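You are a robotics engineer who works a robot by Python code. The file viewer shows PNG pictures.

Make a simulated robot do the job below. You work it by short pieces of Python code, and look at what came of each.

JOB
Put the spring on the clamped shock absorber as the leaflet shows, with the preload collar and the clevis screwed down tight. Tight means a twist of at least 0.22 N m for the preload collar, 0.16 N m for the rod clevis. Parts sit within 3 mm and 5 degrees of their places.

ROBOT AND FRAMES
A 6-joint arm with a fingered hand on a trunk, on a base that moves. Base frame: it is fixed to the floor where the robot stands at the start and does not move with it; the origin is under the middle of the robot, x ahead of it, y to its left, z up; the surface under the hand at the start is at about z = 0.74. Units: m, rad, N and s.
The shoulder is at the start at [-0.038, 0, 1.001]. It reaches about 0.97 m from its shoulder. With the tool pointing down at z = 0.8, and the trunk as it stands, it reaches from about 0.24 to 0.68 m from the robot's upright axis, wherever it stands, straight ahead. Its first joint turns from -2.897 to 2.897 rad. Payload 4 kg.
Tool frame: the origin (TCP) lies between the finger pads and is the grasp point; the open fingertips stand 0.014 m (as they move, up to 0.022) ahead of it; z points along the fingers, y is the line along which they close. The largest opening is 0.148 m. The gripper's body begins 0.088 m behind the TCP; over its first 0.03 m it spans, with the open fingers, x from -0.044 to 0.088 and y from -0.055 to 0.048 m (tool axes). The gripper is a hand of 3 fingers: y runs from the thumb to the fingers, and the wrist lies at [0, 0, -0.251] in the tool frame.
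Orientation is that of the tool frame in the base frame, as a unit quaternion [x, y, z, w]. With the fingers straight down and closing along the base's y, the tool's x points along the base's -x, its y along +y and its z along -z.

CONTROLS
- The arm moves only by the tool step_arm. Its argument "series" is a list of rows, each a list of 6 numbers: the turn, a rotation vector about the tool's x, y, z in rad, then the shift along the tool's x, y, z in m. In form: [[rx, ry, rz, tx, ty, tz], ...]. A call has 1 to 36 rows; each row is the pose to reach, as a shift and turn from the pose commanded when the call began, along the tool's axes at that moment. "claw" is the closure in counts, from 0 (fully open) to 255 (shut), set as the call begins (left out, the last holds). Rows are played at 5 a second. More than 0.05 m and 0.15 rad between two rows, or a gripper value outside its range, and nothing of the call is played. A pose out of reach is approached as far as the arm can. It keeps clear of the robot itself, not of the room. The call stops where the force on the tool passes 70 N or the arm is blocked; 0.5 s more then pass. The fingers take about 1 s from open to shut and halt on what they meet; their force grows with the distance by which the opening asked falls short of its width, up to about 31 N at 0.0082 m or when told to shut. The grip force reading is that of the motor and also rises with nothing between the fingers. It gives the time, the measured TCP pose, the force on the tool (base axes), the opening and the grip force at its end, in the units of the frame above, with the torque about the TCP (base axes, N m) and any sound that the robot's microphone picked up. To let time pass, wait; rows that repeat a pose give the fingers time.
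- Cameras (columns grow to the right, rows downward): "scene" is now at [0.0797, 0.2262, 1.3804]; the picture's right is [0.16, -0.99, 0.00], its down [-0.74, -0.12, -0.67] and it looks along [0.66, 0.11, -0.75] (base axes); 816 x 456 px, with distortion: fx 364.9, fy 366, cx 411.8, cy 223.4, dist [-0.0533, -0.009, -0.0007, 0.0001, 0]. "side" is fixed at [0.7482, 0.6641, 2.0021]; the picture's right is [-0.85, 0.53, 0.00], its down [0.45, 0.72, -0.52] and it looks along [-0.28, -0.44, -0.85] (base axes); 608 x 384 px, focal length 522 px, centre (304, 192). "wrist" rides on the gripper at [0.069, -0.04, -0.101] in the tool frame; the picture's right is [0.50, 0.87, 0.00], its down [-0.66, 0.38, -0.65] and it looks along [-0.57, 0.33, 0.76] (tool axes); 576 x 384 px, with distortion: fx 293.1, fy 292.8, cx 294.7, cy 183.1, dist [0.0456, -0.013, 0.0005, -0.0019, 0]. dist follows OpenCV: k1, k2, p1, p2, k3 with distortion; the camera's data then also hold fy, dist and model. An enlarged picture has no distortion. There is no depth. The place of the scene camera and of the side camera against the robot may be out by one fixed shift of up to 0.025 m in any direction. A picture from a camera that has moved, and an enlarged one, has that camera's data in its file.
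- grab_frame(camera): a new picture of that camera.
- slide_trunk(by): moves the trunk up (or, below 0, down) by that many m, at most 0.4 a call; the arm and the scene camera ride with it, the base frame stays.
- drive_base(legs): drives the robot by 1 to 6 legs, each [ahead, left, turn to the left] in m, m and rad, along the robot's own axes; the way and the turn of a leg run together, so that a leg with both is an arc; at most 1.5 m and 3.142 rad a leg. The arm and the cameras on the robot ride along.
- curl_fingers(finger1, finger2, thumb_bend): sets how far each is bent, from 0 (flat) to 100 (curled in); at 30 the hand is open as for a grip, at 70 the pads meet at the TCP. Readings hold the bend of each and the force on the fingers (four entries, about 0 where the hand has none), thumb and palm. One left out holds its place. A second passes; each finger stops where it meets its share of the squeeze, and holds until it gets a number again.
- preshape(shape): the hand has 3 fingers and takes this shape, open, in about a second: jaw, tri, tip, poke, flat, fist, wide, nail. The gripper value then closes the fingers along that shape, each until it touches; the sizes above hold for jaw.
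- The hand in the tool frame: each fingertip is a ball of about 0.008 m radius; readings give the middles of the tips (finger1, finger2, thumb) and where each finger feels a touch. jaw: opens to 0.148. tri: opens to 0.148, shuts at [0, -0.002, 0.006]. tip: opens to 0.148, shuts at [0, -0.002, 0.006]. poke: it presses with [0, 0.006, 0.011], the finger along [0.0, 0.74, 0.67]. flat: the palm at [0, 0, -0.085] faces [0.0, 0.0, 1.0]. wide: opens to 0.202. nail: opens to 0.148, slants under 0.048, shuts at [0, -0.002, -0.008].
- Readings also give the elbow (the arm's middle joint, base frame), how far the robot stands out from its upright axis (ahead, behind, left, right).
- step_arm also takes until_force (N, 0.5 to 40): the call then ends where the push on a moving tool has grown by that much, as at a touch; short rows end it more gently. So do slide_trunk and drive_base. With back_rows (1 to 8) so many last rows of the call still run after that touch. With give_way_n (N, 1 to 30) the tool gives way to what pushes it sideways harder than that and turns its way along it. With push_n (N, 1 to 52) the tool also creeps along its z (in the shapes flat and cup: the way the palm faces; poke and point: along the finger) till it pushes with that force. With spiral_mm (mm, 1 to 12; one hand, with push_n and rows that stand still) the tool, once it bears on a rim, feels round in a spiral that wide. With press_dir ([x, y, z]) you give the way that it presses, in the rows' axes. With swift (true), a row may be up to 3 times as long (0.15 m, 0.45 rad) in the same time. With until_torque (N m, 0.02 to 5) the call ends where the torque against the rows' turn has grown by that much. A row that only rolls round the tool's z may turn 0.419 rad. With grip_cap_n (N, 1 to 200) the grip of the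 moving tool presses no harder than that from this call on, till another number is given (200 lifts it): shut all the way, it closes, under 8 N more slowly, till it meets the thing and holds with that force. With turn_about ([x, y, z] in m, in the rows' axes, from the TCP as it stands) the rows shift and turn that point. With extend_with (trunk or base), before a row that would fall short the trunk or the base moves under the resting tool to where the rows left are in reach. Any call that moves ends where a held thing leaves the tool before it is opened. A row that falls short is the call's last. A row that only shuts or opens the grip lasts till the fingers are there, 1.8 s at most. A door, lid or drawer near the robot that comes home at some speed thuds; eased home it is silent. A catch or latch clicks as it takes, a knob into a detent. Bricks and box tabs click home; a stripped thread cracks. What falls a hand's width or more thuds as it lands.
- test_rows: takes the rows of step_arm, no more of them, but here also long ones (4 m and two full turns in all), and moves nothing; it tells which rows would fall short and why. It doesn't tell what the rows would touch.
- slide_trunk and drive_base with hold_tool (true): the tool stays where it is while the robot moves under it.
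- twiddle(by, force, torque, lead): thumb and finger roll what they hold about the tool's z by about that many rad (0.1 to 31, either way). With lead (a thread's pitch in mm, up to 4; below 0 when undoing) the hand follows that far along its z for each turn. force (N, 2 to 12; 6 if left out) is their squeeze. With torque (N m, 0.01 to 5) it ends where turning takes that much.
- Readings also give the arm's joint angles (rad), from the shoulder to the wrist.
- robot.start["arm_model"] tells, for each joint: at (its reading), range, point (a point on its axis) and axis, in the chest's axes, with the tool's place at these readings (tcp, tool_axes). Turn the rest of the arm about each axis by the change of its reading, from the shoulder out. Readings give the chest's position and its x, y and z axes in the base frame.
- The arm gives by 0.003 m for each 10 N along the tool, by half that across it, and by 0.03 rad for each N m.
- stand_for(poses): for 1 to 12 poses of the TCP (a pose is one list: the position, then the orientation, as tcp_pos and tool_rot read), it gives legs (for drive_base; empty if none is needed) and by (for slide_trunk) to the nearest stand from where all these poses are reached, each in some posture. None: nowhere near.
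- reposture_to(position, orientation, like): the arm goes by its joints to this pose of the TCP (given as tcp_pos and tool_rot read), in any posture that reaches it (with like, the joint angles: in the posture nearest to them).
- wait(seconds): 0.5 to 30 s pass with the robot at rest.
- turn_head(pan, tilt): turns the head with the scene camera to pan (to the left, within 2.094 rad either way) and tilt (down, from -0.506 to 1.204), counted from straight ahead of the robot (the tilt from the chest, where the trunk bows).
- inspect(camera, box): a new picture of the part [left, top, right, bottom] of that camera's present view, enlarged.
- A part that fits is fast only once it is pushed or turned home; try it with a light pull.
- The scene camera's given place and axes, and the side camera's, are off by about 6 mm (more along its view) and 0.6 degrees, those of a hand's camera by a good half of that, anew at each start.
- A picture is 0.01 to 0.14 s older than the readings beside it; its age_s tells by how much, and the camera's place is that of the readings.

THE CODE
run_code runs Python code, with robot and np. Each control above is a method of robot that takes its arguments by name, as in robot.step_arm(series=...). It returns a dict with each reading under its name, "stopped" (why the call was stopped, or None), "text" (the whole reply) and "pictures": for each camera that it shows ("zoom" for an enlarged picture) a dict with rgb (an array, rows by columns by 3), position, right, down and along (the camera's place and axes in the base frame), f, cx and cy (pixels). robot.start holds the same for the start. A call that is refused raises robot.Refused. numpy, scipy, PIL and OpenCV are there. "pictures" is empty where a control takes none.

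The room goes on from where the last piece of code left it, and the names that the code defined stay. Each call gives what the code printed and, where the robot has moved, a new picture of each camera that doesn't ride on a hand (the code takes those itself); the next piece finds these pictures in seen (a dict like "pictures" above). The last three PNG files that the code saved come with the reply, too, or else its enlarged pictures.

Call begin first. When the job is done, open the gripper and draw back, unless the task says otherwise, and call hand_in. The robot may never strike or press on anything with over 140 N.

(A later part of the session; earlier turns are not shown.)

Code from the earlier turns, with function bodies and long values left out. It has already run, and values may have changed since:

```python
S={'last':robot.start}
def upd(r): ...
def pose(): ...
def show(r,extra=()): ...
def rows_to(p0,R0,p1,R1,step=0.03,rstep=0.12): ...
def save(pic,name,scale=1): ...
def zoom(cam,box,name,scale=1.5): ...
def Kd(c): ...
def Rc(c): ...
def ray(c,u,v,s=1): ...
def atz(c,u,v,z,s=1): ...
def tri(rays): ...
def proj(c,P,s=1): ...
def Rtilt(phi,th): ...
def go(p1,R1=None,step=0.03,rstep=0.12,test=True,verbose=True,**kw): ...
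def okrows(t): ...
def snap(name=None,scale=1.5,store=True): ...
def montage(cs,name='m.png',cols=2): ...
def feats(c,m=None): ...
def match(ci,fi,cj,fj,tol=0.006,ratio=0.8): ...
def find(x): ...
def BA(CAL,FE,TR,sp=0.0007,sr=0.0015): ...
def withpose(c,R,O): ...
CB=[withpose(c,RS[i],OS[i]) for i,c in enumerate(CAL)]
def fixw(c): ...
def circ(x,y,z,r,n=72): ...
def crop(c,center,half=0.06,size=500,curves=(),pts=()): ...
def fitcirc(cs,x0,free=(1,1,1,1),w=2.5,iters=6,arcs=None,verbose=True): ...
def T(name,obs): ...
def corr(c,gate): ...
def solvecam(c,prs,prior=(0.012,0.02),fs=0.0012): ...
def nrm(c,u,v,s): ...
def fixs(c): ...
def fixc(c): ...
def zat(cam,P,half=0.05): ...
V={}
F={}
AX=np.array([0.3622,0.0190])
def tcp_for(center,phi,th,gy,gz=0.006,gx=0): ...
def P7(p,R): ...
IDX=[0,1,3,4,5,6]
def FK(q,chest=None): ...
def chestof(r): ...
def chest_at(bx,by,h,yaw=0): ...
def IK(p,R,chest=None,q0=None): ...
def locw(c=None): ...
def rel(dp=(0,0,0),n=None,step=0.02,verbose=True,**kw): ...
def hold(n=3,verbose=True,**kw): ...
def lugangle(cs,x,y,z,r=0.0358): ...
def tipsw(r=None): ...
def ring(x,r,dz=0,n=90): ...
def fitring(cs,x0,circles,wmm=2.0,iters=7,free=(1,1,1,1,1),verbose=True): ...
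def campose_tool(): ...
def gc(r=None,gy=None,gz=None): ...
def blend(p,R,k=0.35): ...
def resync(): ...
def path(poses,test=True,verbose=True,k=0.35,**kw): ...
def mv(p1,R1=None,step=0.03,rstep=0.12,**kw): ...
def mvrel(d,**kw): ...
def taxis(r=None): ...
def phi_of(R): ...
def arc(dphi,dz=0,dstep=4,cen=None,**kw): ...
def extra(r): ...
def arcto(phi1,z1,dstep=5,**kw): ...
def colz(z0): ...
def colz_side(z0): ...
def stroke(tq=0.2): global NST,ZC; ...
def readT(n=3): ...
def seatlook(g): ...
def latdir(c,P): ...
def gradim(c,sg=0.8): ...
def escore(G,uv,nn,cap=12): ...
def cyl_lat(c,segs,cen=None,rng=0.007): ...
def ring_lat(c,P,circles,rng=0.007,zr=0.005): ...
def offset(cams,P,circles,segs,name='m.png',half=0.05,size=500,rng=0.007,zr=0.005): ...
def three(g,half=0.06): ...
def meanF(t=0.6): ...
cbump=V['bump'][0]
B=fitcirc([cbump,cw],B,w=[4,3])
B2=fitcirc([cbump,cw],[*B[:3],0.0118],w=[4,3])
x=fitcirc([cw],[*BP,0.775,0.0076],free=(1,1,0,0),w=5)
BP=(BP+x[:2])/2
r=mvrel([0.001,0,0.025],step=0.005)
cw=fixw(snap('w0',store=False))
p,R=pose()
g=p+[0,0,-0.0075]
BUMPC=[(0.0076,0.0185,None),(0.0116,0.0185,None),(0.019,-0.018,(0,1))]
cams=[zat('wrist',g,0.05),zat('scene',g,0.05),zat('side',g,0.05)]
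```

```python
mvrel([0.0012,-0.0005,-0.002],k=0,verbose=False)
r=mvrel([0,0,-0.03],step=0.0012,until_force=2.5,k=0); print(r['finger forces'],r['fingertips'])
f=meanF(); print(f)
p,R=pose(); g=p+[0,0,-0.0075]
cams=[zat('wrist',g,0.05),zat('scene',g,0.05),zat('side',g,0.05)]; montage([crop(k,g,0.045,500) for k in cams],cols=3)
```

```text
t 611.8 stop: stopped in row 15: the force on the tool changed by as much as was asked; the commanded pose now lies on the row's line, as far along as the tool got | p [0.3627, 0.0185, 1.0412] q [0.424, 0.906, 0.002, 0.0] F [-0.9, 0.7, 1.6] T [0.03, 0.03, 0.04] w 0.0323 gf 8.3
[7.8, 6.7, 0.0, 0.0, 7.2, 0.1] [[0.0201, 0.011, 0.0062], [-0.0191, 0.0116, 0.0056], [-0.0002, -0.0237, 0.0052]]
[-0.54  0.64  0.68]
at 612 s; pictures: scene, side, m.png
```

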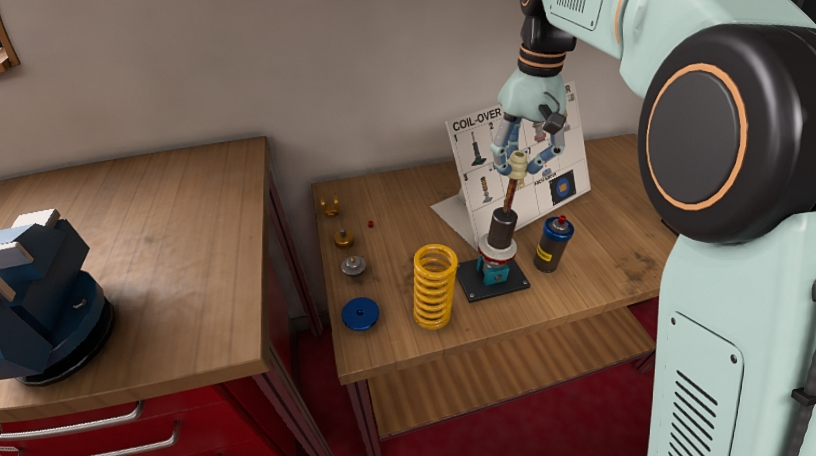

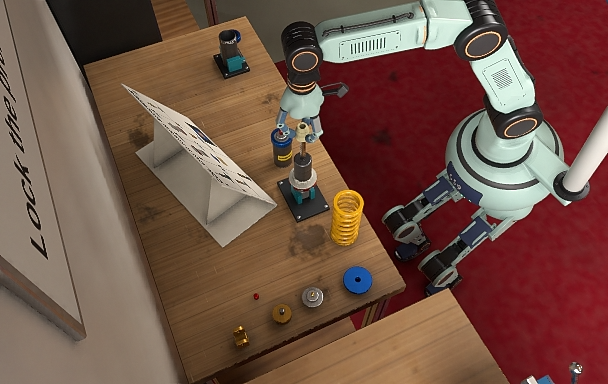

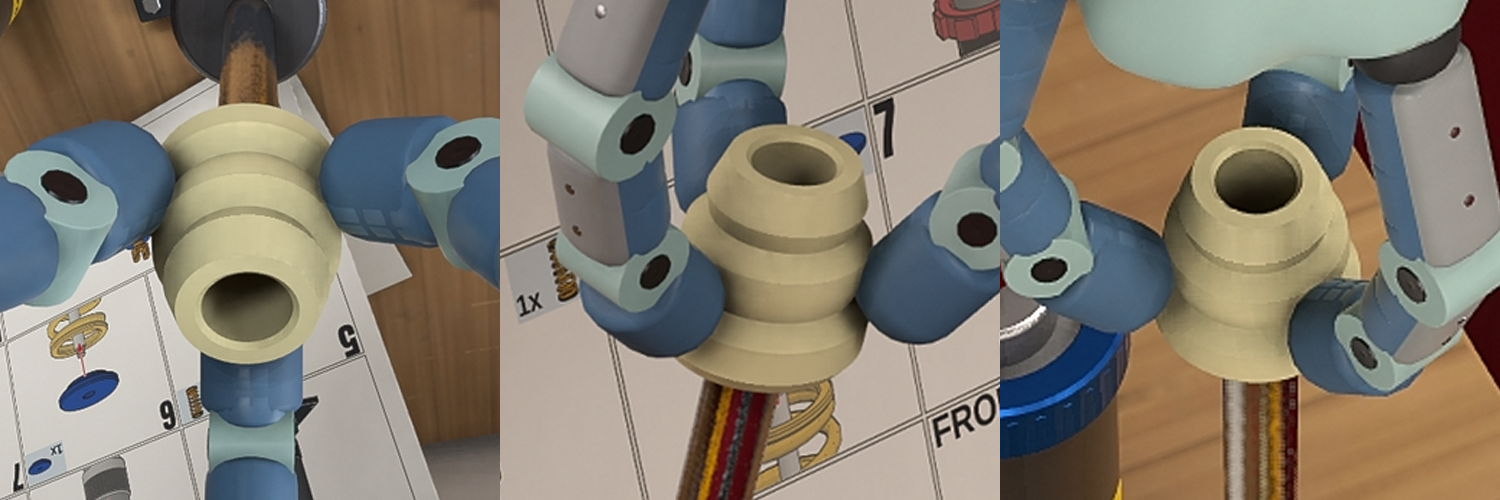

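```python
mvrel([-0.0005,0.0005,0.0003],k=0,verbose=False)
for i in range(14):
    p,R=pose()
    dz=-min(0.016,max(0.005,p[2]-0.950))
    f=meanF(); lat=np.clip(f[:2]*0.0004,-0.0008,0.0008)
    r=mvrel([*lat,dz],step=0.002 if 0.957<p[2]<1.03 else 0.001,until_force=3.5,k=0,verbose=False); print(f,'->',r['tcp_pos'],r['ft_force'],r['finger forces'],bool(r['stopped']))
    if r['stopped'] and r['tcp_pos'][2]<0.952: break
    if r['stopped'] and abs(r['tcp_pos'][2]-p[2])<0.0008 and i>2: break
p,R=pose(); g=p+[0,0,-0.0075]
cams=[zat('wrist',g,0.05),zat('scene',g,0.05),zat('side',g,0.05)]; montage([crop(k,g,0.045,500) for k in cams],cols=3)
```

```text
[-0.58  0.7   0.15] -> [0.3635, 0.0183, 1.0237] [-0.5, 0.2, 0.7] [7.4, 5.7, 0.0, 0.0, 7.0, 0.1] False
[-0.12  0.23 -0.24] -> [0.3626, 0.0185, 1.0077] [0.9, -0.2, 0.7] [6.4, 5.2, 0.0, 0.1, 5.5, 0.1] False
[ 1.   -0.39  0.58] -> [0.3617, 0.0194, 0.9921] [0.4, 0.5, -0.3] [6.7, 5.7, 0.0, 0.0, 6.7, 0.0] False
[ 0.11 -0.2   0.  ] -> [0.3634, 0.0185, 0.9771] [0.3, 1.4, 0.8] [7.5, 5.8, 0.1, 0.1, 6.1, 0.0] False
[0.14 1.   0.41] -> [0.3629, 0.0191, 0.9592] [-0.4, 0.3, -0.2] [7.1, 6.3, 0.0, 0.0, 6.7, 0.1] False
[0.39 0.52 0.29] -> [0.3632, 0.0194, 0.9515] [0.2, 1.1, 0.4] [7.2, 6.1, 0.0, 0.1, 7.1, 0.1] False
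[-0.15  0.36 -0.42] -> [0.3629, 0.019, 0.9496] [0.6, -0.1, 0.4] [7.1, 6.3, 0.0, 0.1, 7.3, 0.1] True
at 632 s; pictures: scene, side, m.png
```

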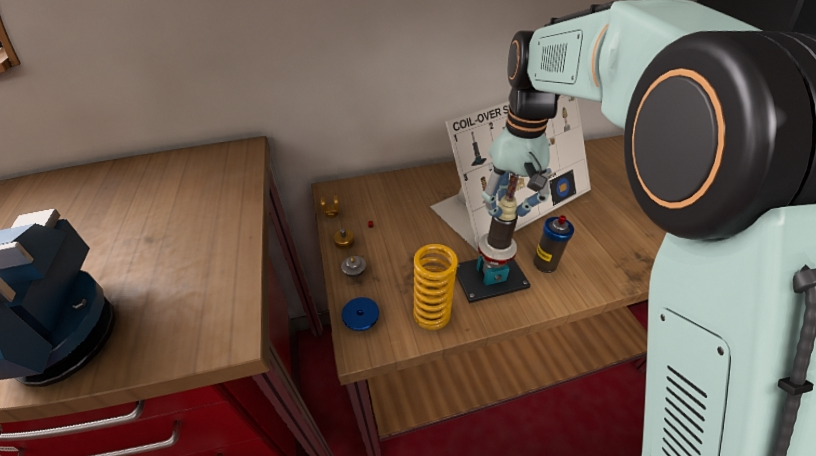

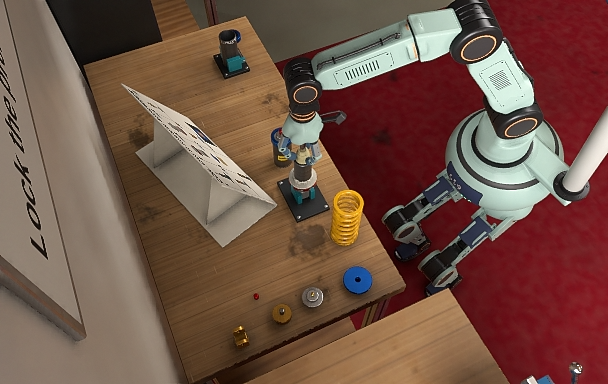

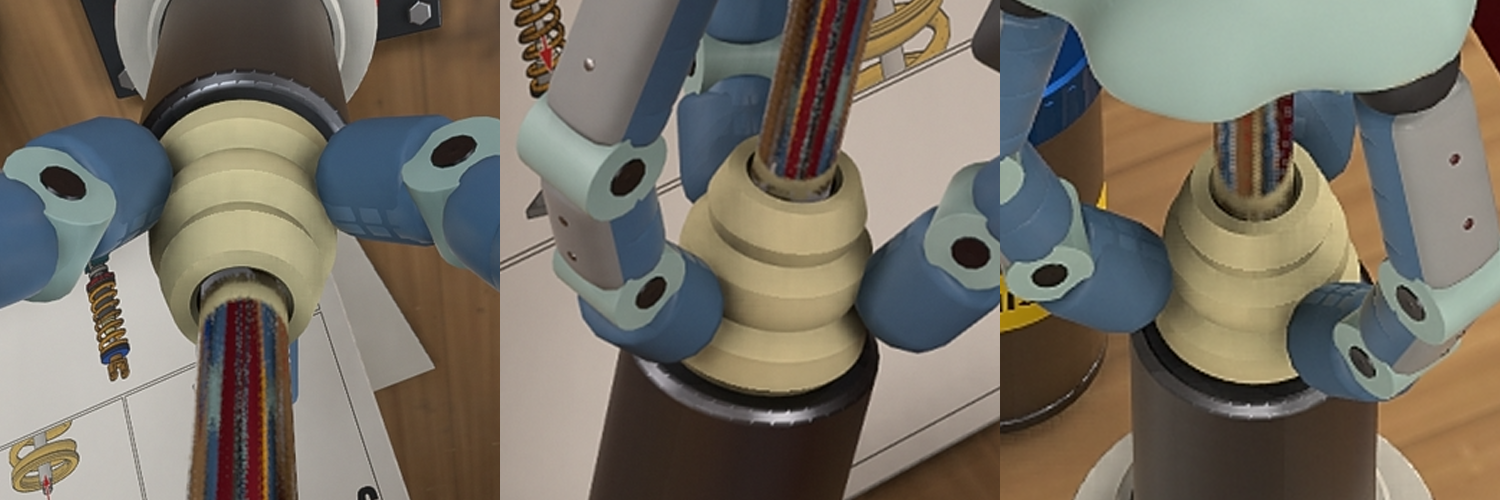

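```python
r=hold(5,claw=140)
mvrel([0,0,0.12],step=0.015)
cb=zat('side',[*AX,0.95],0.05); ca=zat('scene',[*AX,0.95],0.05)
x=fitring([cb],[*AX,0.960,0,0],[(0.0116,0,(-0.3,1))],wmm=2,free=(0,0,1,0,0))
montage([crop(k,[*AX,0.95],0.045,500,[ring(x,0.0116,0,20)]) for k in (ca,cb)])
bx,by,_=S['last']['robot x, y, heading']
for h in (0.06,0.1,0.14):
    print(h)
    for p in ([0.329,0.175,0.90],[0.329,0.175,1.21],[*AX,1.21],[*AX,1.0]):
        q,e,m=IK(np.array(p),Rtilt(40,0),chest_at(bx,by,h)); print('  ',np.round(q[IDX],2),round(e,4),round(m,2))
print(S['last']['trunk travel left (down, up)'])
```

```text
t 634.2 stop: None | p [0.3629, 0.0189, 0.9493] q [0.424, 0.906, 0.002, 0.001] F [-0.5, 1.2, 0.1] T [-0.04, -0.01, -0.03] w 0.0664 gf 0.1
   bend [52.0, 52.0, 52.0]
   fingertips [[0.036, 0.0214, 0.0068], [-0.0359, 0.0205, 0.0059], [0.0004, -0.0411, 0.0058]]
   finger forces [0.0, 0.0, 0.0, 0.0, 0.1, 0.0]
t 636.3 stop: None | p [0.3634, 0.0203, 1.0679] q [0.424, 0.906, 0.002, 0.001] F [-0.2, 0.0, 0.1] T [0.0, -0.01, 0.0] w 0.0664 gf 0.0
ring [0.3622 0.019  0.9622] tilt deg [0. 0.] n 53 med mm 0.144
0.06
   [ 0.04  0.32  1.86  0.01  0.78 -0.74] 0.0 0.7
   [ 0.05  0.1   1.25  0.01  1.61 -0.74] 0.0 0.4
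   [ 0.38  0.32  0.94  0.06  1.72 -1.06] 0.0 0.29
   [ 0.35  0.35  1.51  0.07  1.12 -1.07] 0.0 0.88
0.1
   [ 0.04  0.41  1.91  0.01  0.67 -0.75] 0.0 0.65
   [ 0.04  0.1   1.41  0.01  1.48 -0.74] 0.0 0.53
   [ 0.37  0.3   1.14  0.05  1.57 -1.06] 0.0 0.44
   [ 0.35  0.4   1.59  0.06  1.01 -1.07] 0.0 0.97
0.14
   [ 0.04  0.52  1.97  0.01  0.56 -0.74] 0.0 0.6
   [ 0.04  0.11  1.57  0.    1.35 -0.74] 0.0 0.66
   [ 0.36  0.3   1.32  0.04  1.43 -1.06] 0.0 0.58
   [ 0.35  0.47  1.68  0.04  0.89 -1.07] 0.0 0.88
[-0.122, 0.195]
at 636 s; pictures: scene, side, m.png
```

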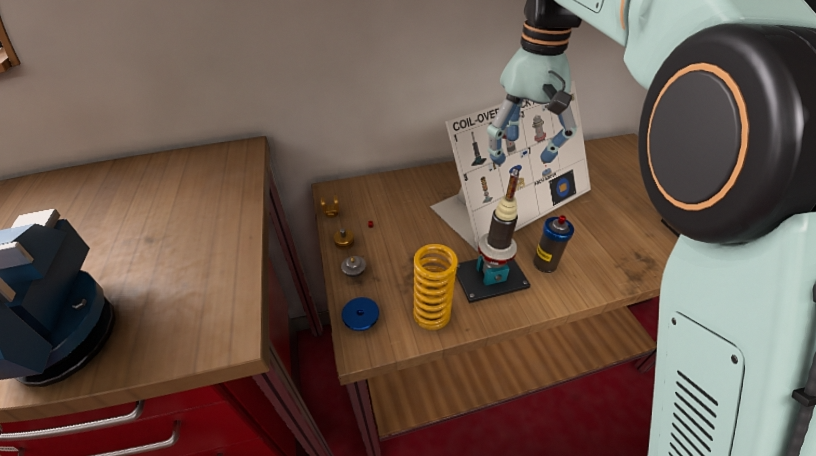

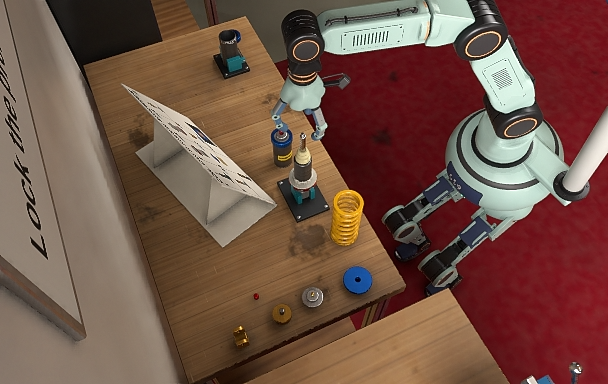

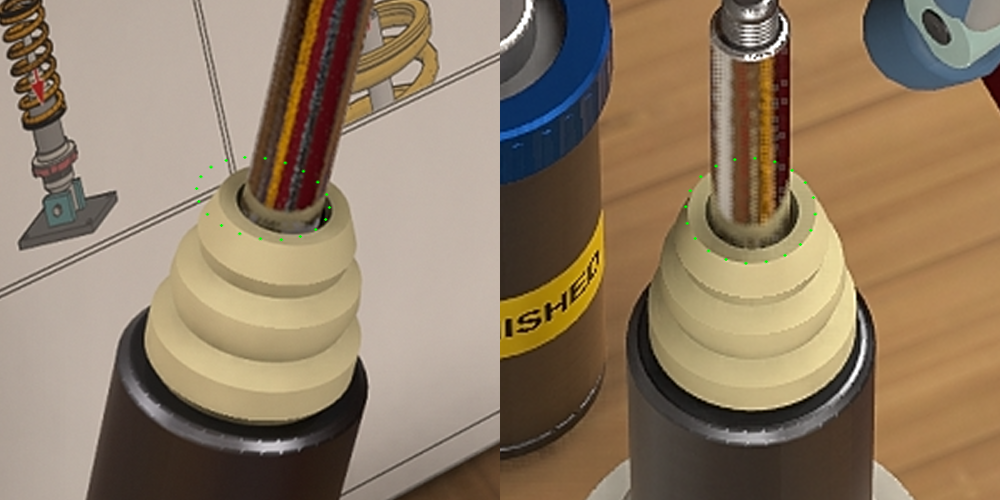

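```python
r=upd(robot.slide_trunk(by=0.12,hold_tool=True)); resync(); show(r)
SP=F['spring'][:2].copy()
mv([*SP,1.06],Rtilt(40,0),claw=80); print(S['last']['fingertips'])
mv([*SP,0.94],Rtilt(40,0),step=0.02)
cw=fixw(snap('w0',store=False)); cb=zat('side',[*SP,0.9],0.06)
x=fitcirc([cw],F['spring_o'],free=(1,1,0,0),w=5); x2=fitcirc([cb],F['spring_o'],free=(1,1,0,0),w=5)
montage([crop(k,[*SP,0.885],0.055,550,[circ(*F['spring_o'],n=30)]) for k in (cw,cb,zat('scene',[*SP,0.88],0.06))],cols=3)
```

```text
t 638.6 stop: None | p [0.3635, 0.0203, 1.0679] q [0.424, 0.906, 0.002, 0.001] F [-0.1, 0.3, 0.5] T [0.0, 0.0, -0.01] w 0.0664 gf 0.0
t 640.2 stop: None | p [0.3275, 0.1738, 1.0587] q [0.42, 0.908, -0.002, 0.0] F [-0.2, 0.3, -0.3] T [0.03, -0.03, -0.03] w 0.0993 gf 0.1
[[0.0497, 0.0302, 0.006], [-0.0504, 0.0286, 0.0065], [0.0004, -0.0589, 0.0064]]
t 642.1 stop: None | p [0.3286, 0.1763, 0.9403] q [0.424, 0.906, -0.001, -0.002] F [0.4, 0.3, 0.2] T [-0.04, 0.01, -0.02] w 0.0993 gf 0.2
fit [0.3275 0.1757 0.9016 0.0365] n 87 med mm 0.107
fit [0.3291 0.1753 0.9016 0.0365] n 89 med mm 0.201
at 642 s; pictures: scene, side, w0.png, m.png
```

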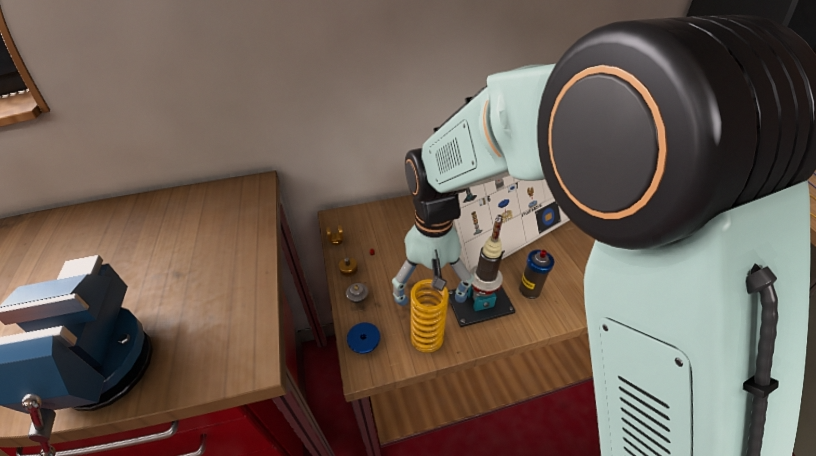

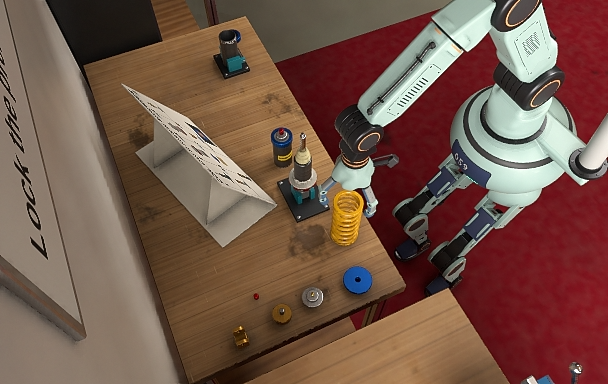

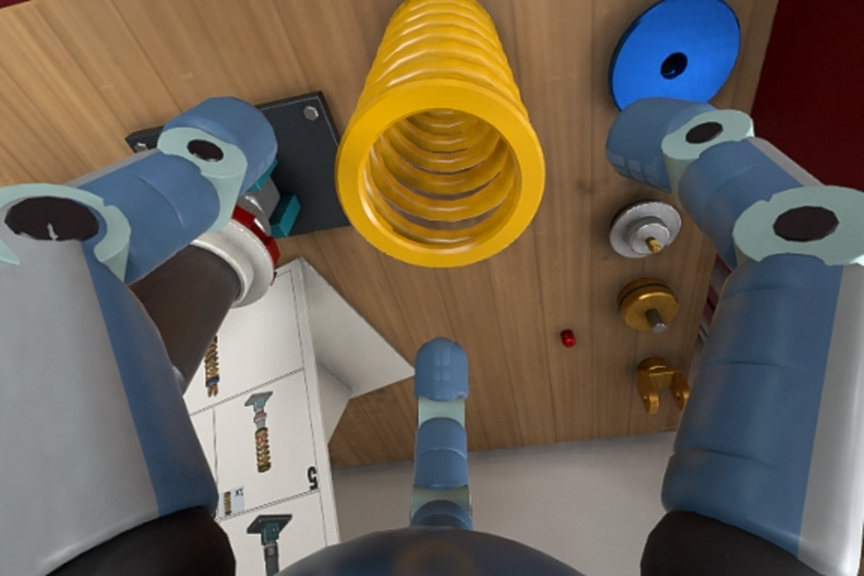

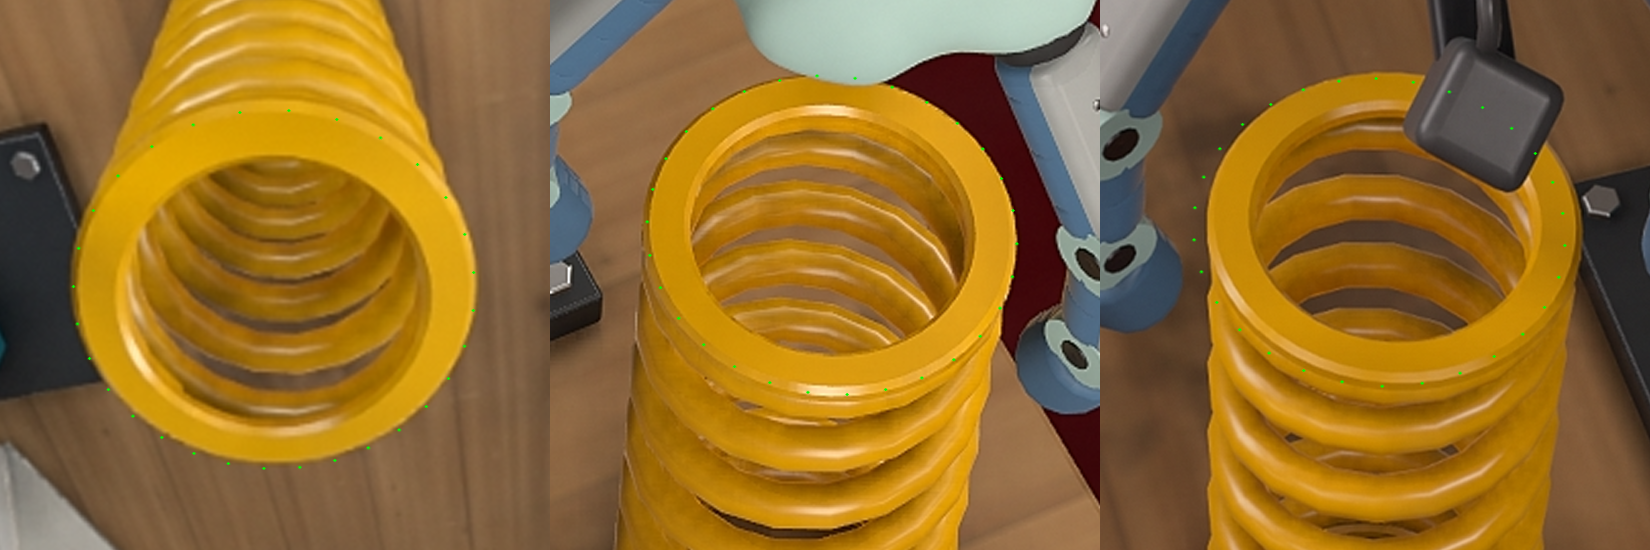

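```python
SP=np.array([0.3286,0.1755])
r=mv([*SP,0.902],Rtilt(40,0),step=0.005,until_force=2.5)
cw=fixw(snap(store=False)); x=fitcirc([cw],[*SP,0.9016,0.0279],free=(1,1,0,0),w=6)
assert not r['stopped'] and np.linalg.norm(x[:2]-SP)<0.004
r=hold(3,claw=115,verbose=False); print(r['fingertips'],r['finger forces'])
r=hold(6,claw=255,grip_cap_n=7); print(r.get('touch'))
r=hold(4,claw=255,grip_cap_n=20); print(r.get('touch'))
r=mvrel([0,0,0.015],step=0.003); print(r['fingertips'],r.get('touch'),r['finger forces'],meanF())
cw=fixw(snap('w0',store=False))
```

```text
t 644.1 stop: None | p [0.3301, 0.174, 0.9027] q [0.424, 0.906, -0.001, -0.003] F [-0.4, 0.0, 0.8] T [-0.01, 0.01, -0.03] w 0.0993 gf 0.1
fit [0.3288 0.175  0.9016 0.0279] n 86 med mm 0.217
[[0.0416, 0.0229, 0.006], [-0.0427, 0.0243, 0.0064], [-0.0003, -0.049, 0.0058]] [0.0, 0.1, 0.0, 0.0, 0.0, 0.0]
t 647.6 stop: None | p [0.33, 0.174, 0.903] q [0.424, 0.906, -0.001, -0.003] F [0.0, 0.6, -1.1] T [-0.01, 0.02, -0.03] w 0.0683 gf 6.9
   bend [51.0, 51.0, 52.0]
   fingertips [[0.0374, 0.0224, 0.0058], [-0.038, 0.0213, 0.0061], [0.0, -0.042, 0.0057]]
   finger forces [5.7, 5.7, 0.0, 0.0, 5.5, 0.0]
[[0.0314, 0.0185, 0.0062], [-0.0325, 0.0194, 0.0066], [-0.0006, -0.0369, 0.0055]]
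t 648.5 stop: None | p [0.33, 0.1739, 0.9025] q [0.424, 0.906, -0.001, -0.002] F [0.5, -0.4, -0.3] T [-0.06, 0.0, -0.07] w 0.0678 gf 20.7
   bend [52.0, 52.0, 52.0]
   fingertips [[0.0366, 0.0209, 0.006], [-0.0363, 0.0214, 0.0062], [0.0001, -0.0412, 0.005]]
   finger forces [17.7, 18.3, 0.1, 0.0, 18.5, 0.1]
[[0.0322, 0.0182, 0.0069], [-0.0322, 0.0189, 0.0064], [-0.0013, -0.0364, 0.005]]
t 650.0 stop: None | p [0.3291, 0.1746, 0.918] q [0.423, 0.906, -0.001, -0.002] F [0.6, 0.2, -7.9] T [-0.03, -0.01, -0.02] w 0.0677 gf 19.4
[[0.0366, 0.0209, 0.006], [-0.0363, 0.0214, 0.0062], [0.0001, -0.0412, 0.005]] [[0.0319, 0.0189, 0.0064], [-0.0323, 0.0188, 0.0055], [0.0002, -0.0359, 0.0045]] [17.9, 18.1, 0.1, 0.0, 17.6, 0.0] [-0.29 -0.01 -7.87]
at 651 s; pictures: scene, side, w0.png
```

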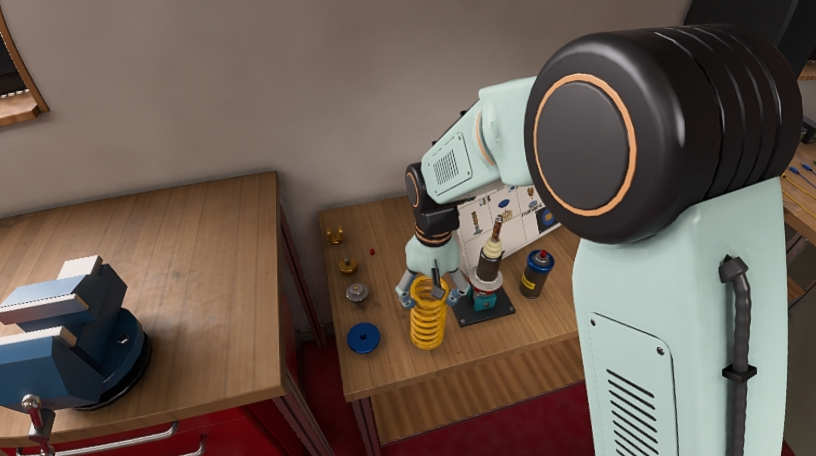

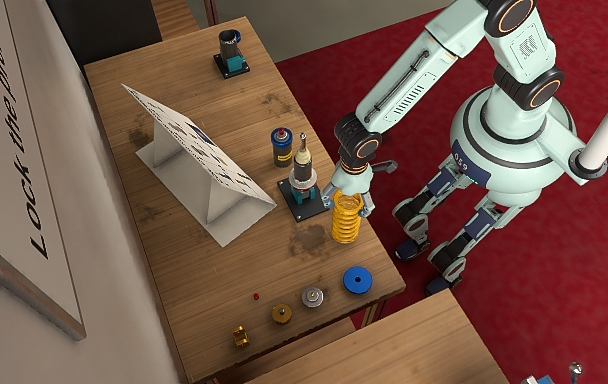

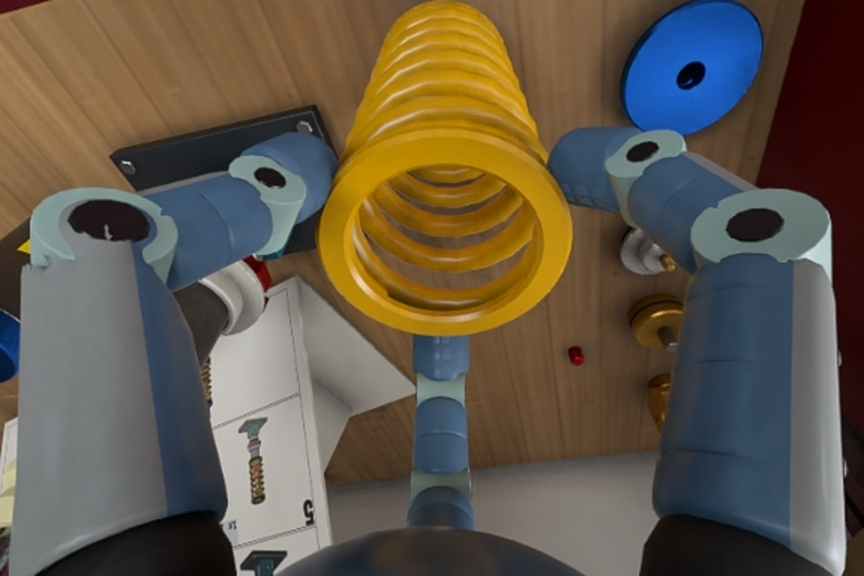

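```python
def ringinhand():
    c=snap(store=False); p,R=pose()
    c=fixw(c); x=fitring([c],[*(p+[0,0,-0.002]),0,0],[(0.0279,0,(-1,0.2)),(0.0365,0,(-1,0.3))],wmm=2,verbose=False,free=(1,1,1,0,0))
    return (x[:3]-c['position'])@Rc(c)
a=ringinhand(); hold(3,claw=255,grip_cap_n=25,verbose=False); meanF(2.0); b=ringinhand(); print(a,b)
r=mv([*SP,1.06],Rtilt(40,0),step=0.012); print(r['finger forces'],ringinhand())
r=mv([*SP,1.212],Rtilt(40,0),step=0.012); print(r['finger forces'],ringinhand())
upd(robot.turn_head(pan=-0.45,tilt=0.8))
r=mv([*AX,1.212],Rtilt(40,0),step=0.012); print(r['finger forces'],ringinhand())
p,R=pose()
cams=[zat('scene',p+[0,0,-0.11],0.13),zat('side',p+[0,0,-0.11],0.13)]
montage([crop(k,p+[0,0,-0.11],0.12,650,[circ(p[0],p[1],p[2]-0.002,0.0365,30),circ(p[0],p[1],p[2]-0.1645,0.0365,30)]) for k in cams])
```

```text
[ 0.0009 -0.0069  0.1289] [ 0.0012 -0.0067  0.129 ]
t 656.2 stop: None | p [0.3266, 0.176, 1.0612] q [0.42, 0.908, -0.001, 0.003] F [0.0, 0.0, -8.2] T [0.05, 0.01, 0.01] w 0.0668 gf 24.3
[22.4, 23.2, 0.1, 0.0, 21.4, 0.0] [ 0.0006 -0.0066  0.1275]
t 659.2 stop: None | p [0.328, 0.1755, 1.2136] q [0.42, 0.908, -0.001, 0.003] F [0.1, 0.2, -8.8] T [-0.01, 0.01, -0.01] w 0.0668 gf 24.6
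[22.5, 23.2, 0.1, 0.0, 21.2, 0.0] [ 0.0008 -0.0071  0.1269]
t 663.6 stop: None | p [0.3641, 0.018, 1.2114] q [0.422, 0.907, -0.001, 0.001] F [-0.2, -0.2, -7.6] T [0.0, 0.0, 0.02] w 0.0669 gf 25.2
[22.8, 23.5, 0.0, 0.0, 21.3, 0.0] [ 0.0007 -0.0072  0.1272]
at 664 s; pictures: scene, side, m.png
```

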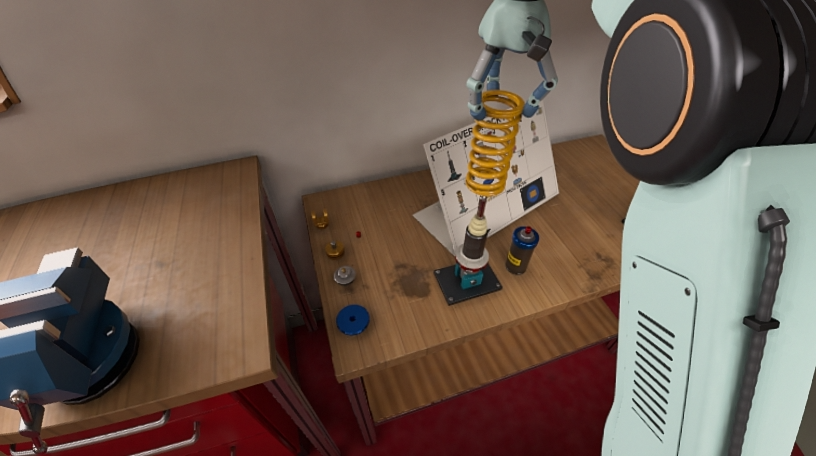

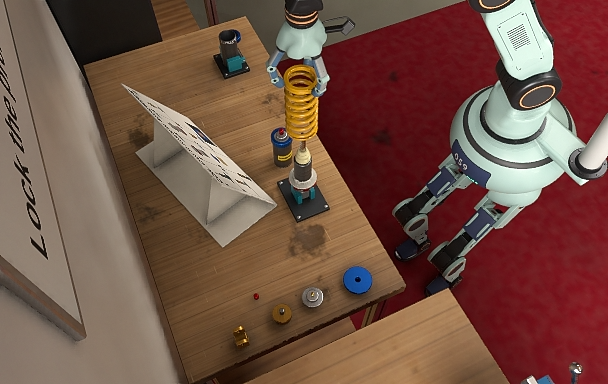

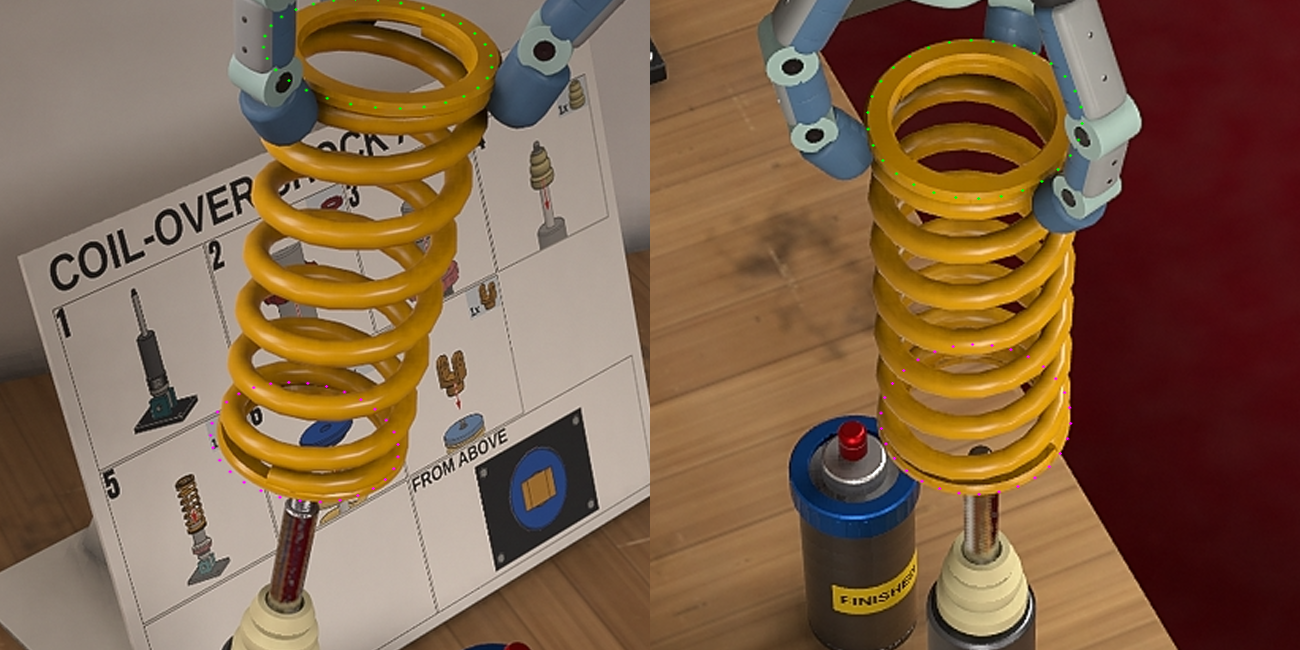

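```python
r=mv([*AX,1.115],Rtilt(40,0),step=0.005,until_force=3.5)
assert not r['stopped']
p,R=pose(); g=np.r_[AX,p[2]-0.1645]
SPRC=[(0.0365,0.001,(0.1,1))]
o=offset([zat('scene',g,0.08),zat('side',g,0.08)],g,SPRC,[(0.022,0.865,0.885)],half=0.07,name='m1.png')
if np.linalg.norm(o)<0.004:
    r=mvrel([-o[0]*0.7,-o[1]*0.7,1.028-p[2]],step=0.004,until_force=3.5,k=0)
    p,R=pose(); g=np.r_[AX,p[2]-0.1645]
    cams=[zat('scene',g,0.06),zat('side',g,0.06)]
    montage([crop(k,g-[0,0,0.01],0.055,600) for k in cams])
```

```text
t 668.1 stop: None | p [0.3621, 0.0186, 1.1144] q [0.422, 0.907, -0.001, 0.001] F [-0.2, -1.3, -8.7] T [-0.03, 0.04, 0.01] w 0.0669 gf 25.0
  lat [-0.65 -0.76] axis 0.0045 part 0.0019 rel -0.0026 dz -0.0001
  lat [-0.85  0.53] axis -0.0009 part -0.0012 rel -0.0003 dz -0.0040
offset [0.0016 0.002 ] resid [0. 0.]
t 672.9 stop: None | p [0.3597, 0.0176, 1.0281] q [0.422, 0.907, 0.0, 0.001] F [-0.2, -0.7, -9.0] T [0.0, -0.02, 0.02] w 0.0669 gf 24.9
at 673 s; pictures: scene, side, m1.png, m.png
```

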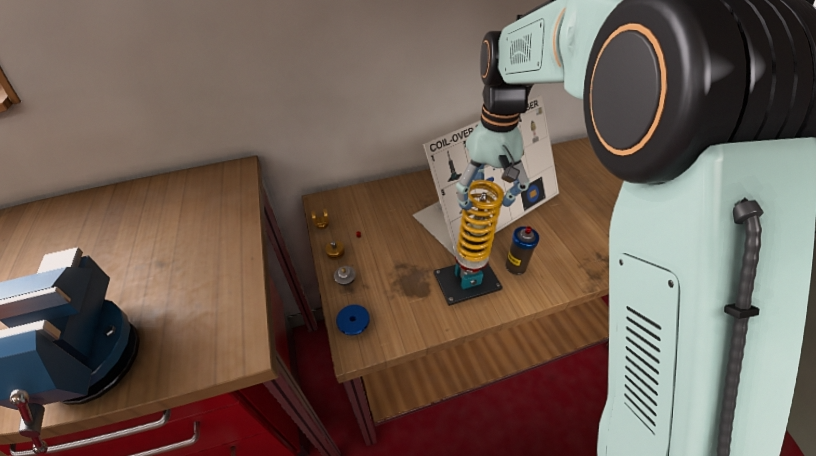

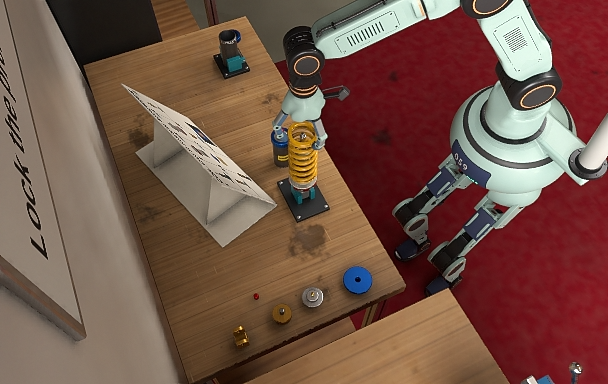

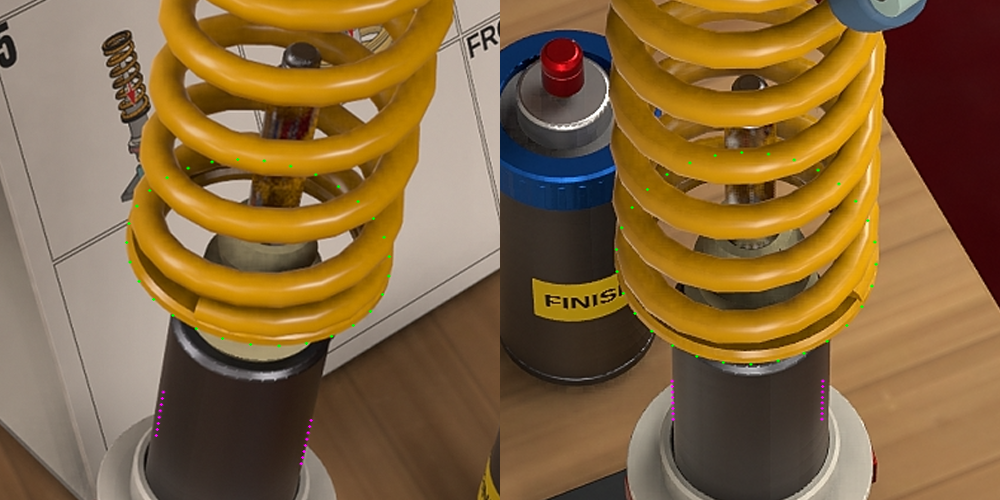

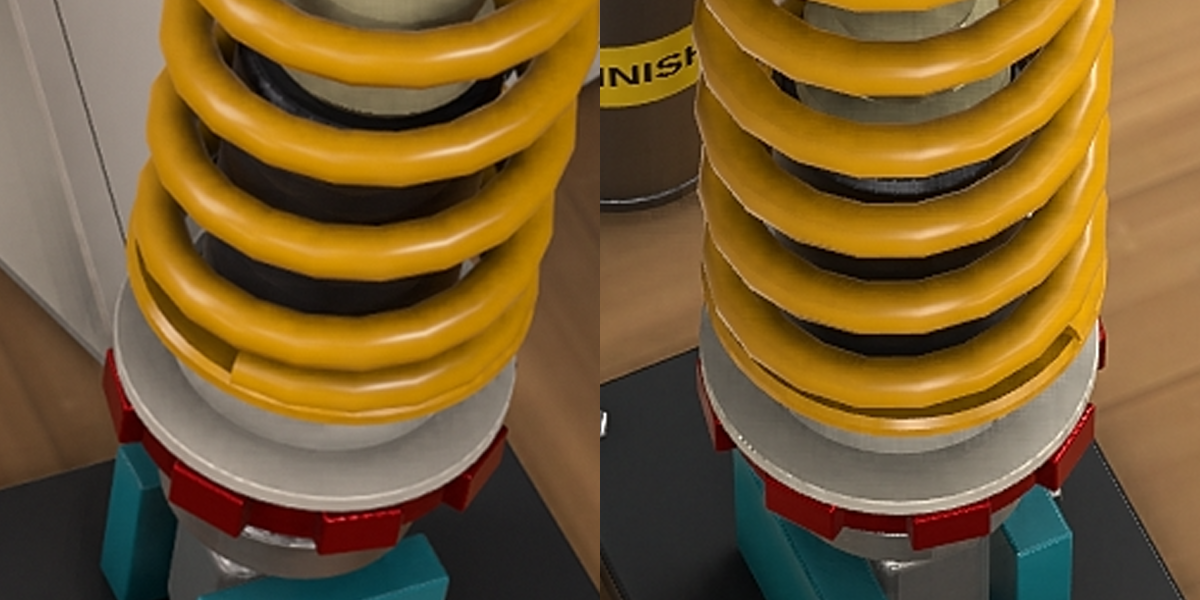

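```python
def off2(cams,P1,c1,P0,c0,name='m.png',half=0.055,rng=0.008):
    A=[];b=[];ims=[]
    for c in cams:
        l,d=latdir(c,P1); s0,dz0=ring_lat(c,P0,c0,rng,0.004); s1,dz=ring_lat(c,P1,c1,rng,0.005)
        print('  lat',l[:2].round(2),'ref %.4f (dz %.4f) part %.4f (dz %.4f) rel %.4f'%(s0,dz0,s1,dz,s1-s0)); A.append(l[:2]);b.append(s1-s0)
        ims.append(crop(c,P1,half,550,[circ(*(P1+l*s1+[0,0,dz+z_]),r_,30) for r_,z_,_ in c1]+[circ(*(P0+l*s0+[0,0,dz0+z_]),r_,30) for r_,z_,_ in c0]))
    o=np.linalg.lstsq(np.array(A),np.array(b),rcond=None)[0]; print('offset',o); montage(ims,name,cols=len(ims)); return o
FL=[(0.0369,0.0,(0.05,1)),(0.0369,-0.003,(0.3,1))]
o=off2(cams,g,[(0.0365,0.001,(0.05,1))],np.r_[AX,0.8412],FL)
```

```text
lat [-0.65 -0.76] ref 0.0044 (dz 0.0021) part 0.0041 (dz -0.0001) rel -0.0003
  lat [-0.85  0.53] ref -0.0004 (dz 0.0016) part 0.0006 (dz -0.0006) rel 0.0010
offset [-0.0006  0.0009]
at 673 s; pictures: m.png
```

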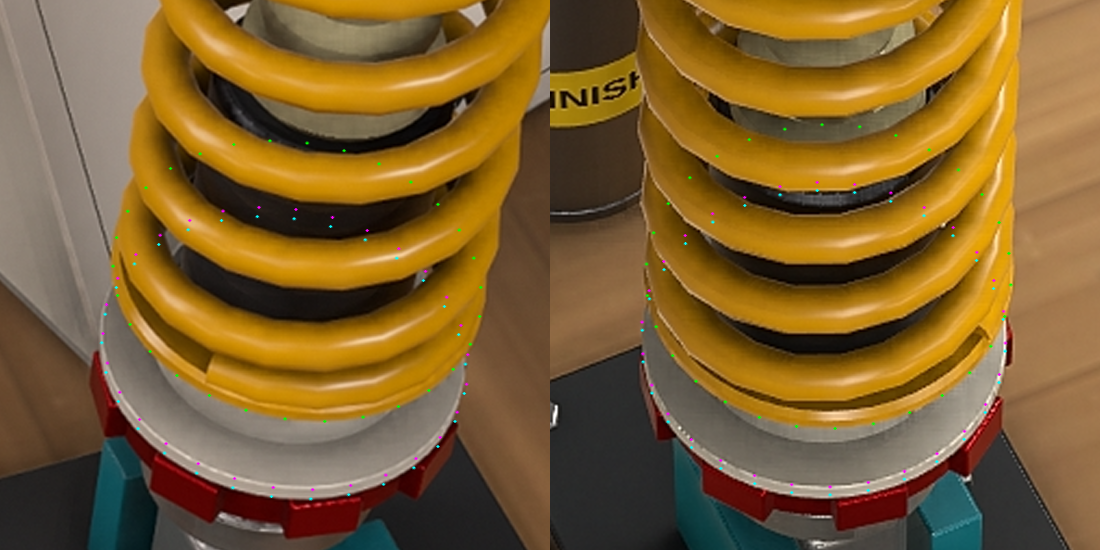

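```python
mvrel([0.0006,-0.0008,-0.003],k=0,verbose=False)
r=mvrel([0,0,-0.026],step=0.001,until_force=5,k=0); f=meanF(); print(f,r['finger forces'])
p,R=pose(); g=np.r_[AX,p[2]-0.1645]; print(g)
cams=[zat('scene',g,0.06),zat('side',g,0.06)]
montage([crop(k,g,0.055,600) for k in cams])
```

```text
t 678.5 stop: stopped in row 23: the force on the tool changed by as much as was asked; the commanded pose now lies on the row's line, as far along as the tool got | p [0.3614, 0.0172, 1.0072] q [0.423, 0.906, 0.0, 0.001] F [-0.2, -0.6, -7.6] T [0.01, 0.02, 0.01] w 0.0669 gf 25.5
[-0.08 -0.24 -7.69] [23.2, 23.8, 0.0, 0.1, 22.0, 0.0]
[0.3622 0.019  0.8428]
at 679 s; pictures: scene, side, m.png
```

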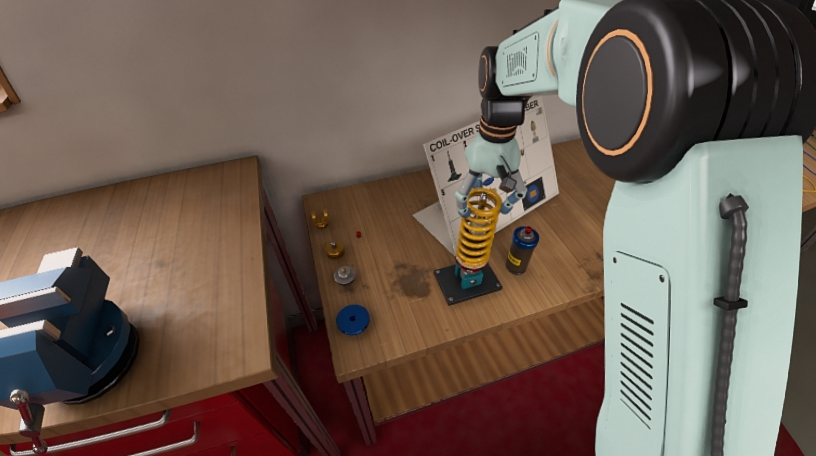

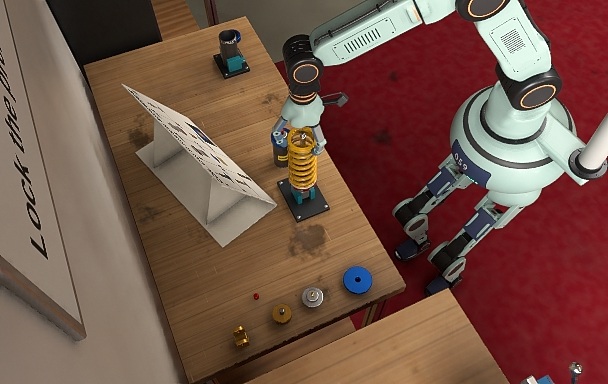

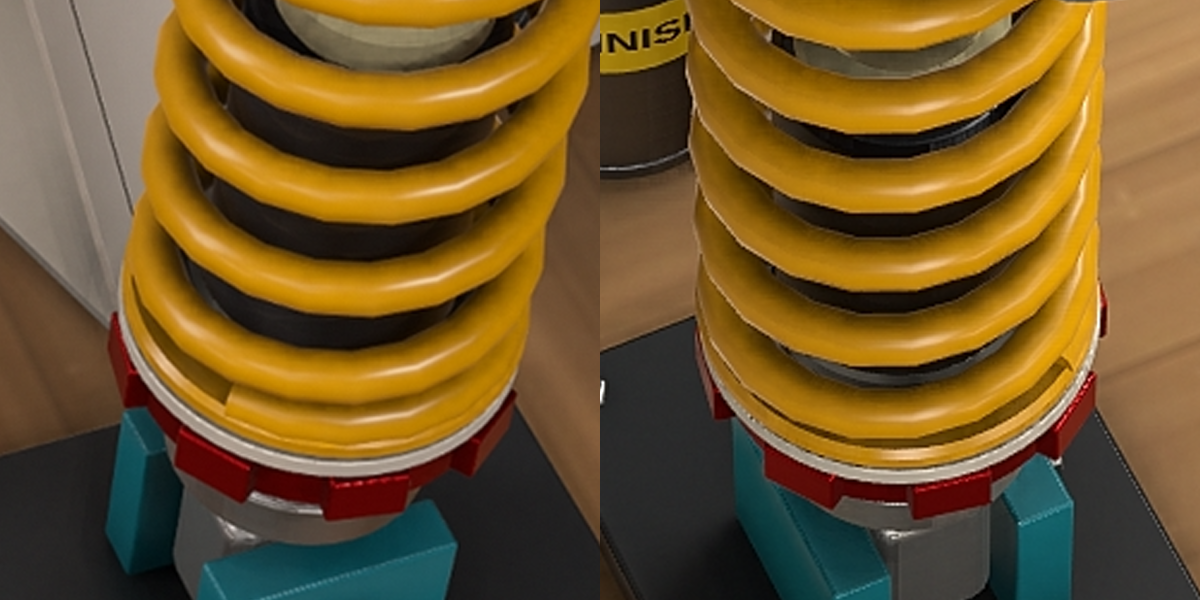

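```python
for i in range(6):
    f=meanF()
    print(f,pose()[0])
    if f[2]>-1.5: break
    mvrel([0,0,-0.0007],k=0,verbose=False)
r=hold(6,claw=85)
mvrel([0,0,0.06],step=0.01)
P=np.r_[AX,1.005]
cams=[zat('wrist',P,0.05),zat('scene',P,0.06),zat('side',P,0.06)]
o=offset(cams,P,[(0.0279,0,None),(0.0365,0,(-1,0.2))],[(0.007,0.995,1.012)],half=0.05)
```

```text
[-0.22 -0.14 -7.71] [0.3617 0.017  1.0073]
[ 0.33 -0.17 -6.32] [0.3616 0.0171 1.0072]
[ 0.31 -0.29 -3.2 ] [0.3614 0.0173 1.007 ]
[ 0.72 -0.62 -0.89] [0.3602 0.0171 1.0076]
t 685.6 stop: None | p [0.3602, 0.0171, 1.0079] q [0.422, 0.907, 0.001, 0.002] F [-0.7, 0.1, 0.1] T [-0.01, 0.01, -0.03] w 0.0978 gf 0.1
   bend [43.0, 43.0, 44.0]
   fingertips [[0.0498, 0.0285, 0.0068], [-0.0505, 0.0294, 0.0051], [-0.0003, -0.0569, 0.0053]]
   finger forces [0.0, 0.0, 0.0, 0.0, 0.0, 0.1]
t 687.5 stop: None | p [0.3609, 0.0184, 1.0653] q [0.422, 0.907, 0.0, -0.002] F [-0.5, 0.5, -0.3] T [0.02, 0.03, -0.01] w 0.0978 gf 0.1
  lat [-0.32 -0.95] axis 0.0016 part 0.0011 rel -0.0005 dz 0.0002
  lat [-0.65 -0.76] axis 0.0040 part 0.0042 rel 0.0002 dz 0.0010
  lat [-0.85  0.53] axis -0.0001 part 0.0003 rel 0.0004 dz 0.0010
offset [-0.0004  0.0004] resid [ 0.0003 -0.0003  0.0001]
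at 687 s; pictures: scene, side, m.png
```

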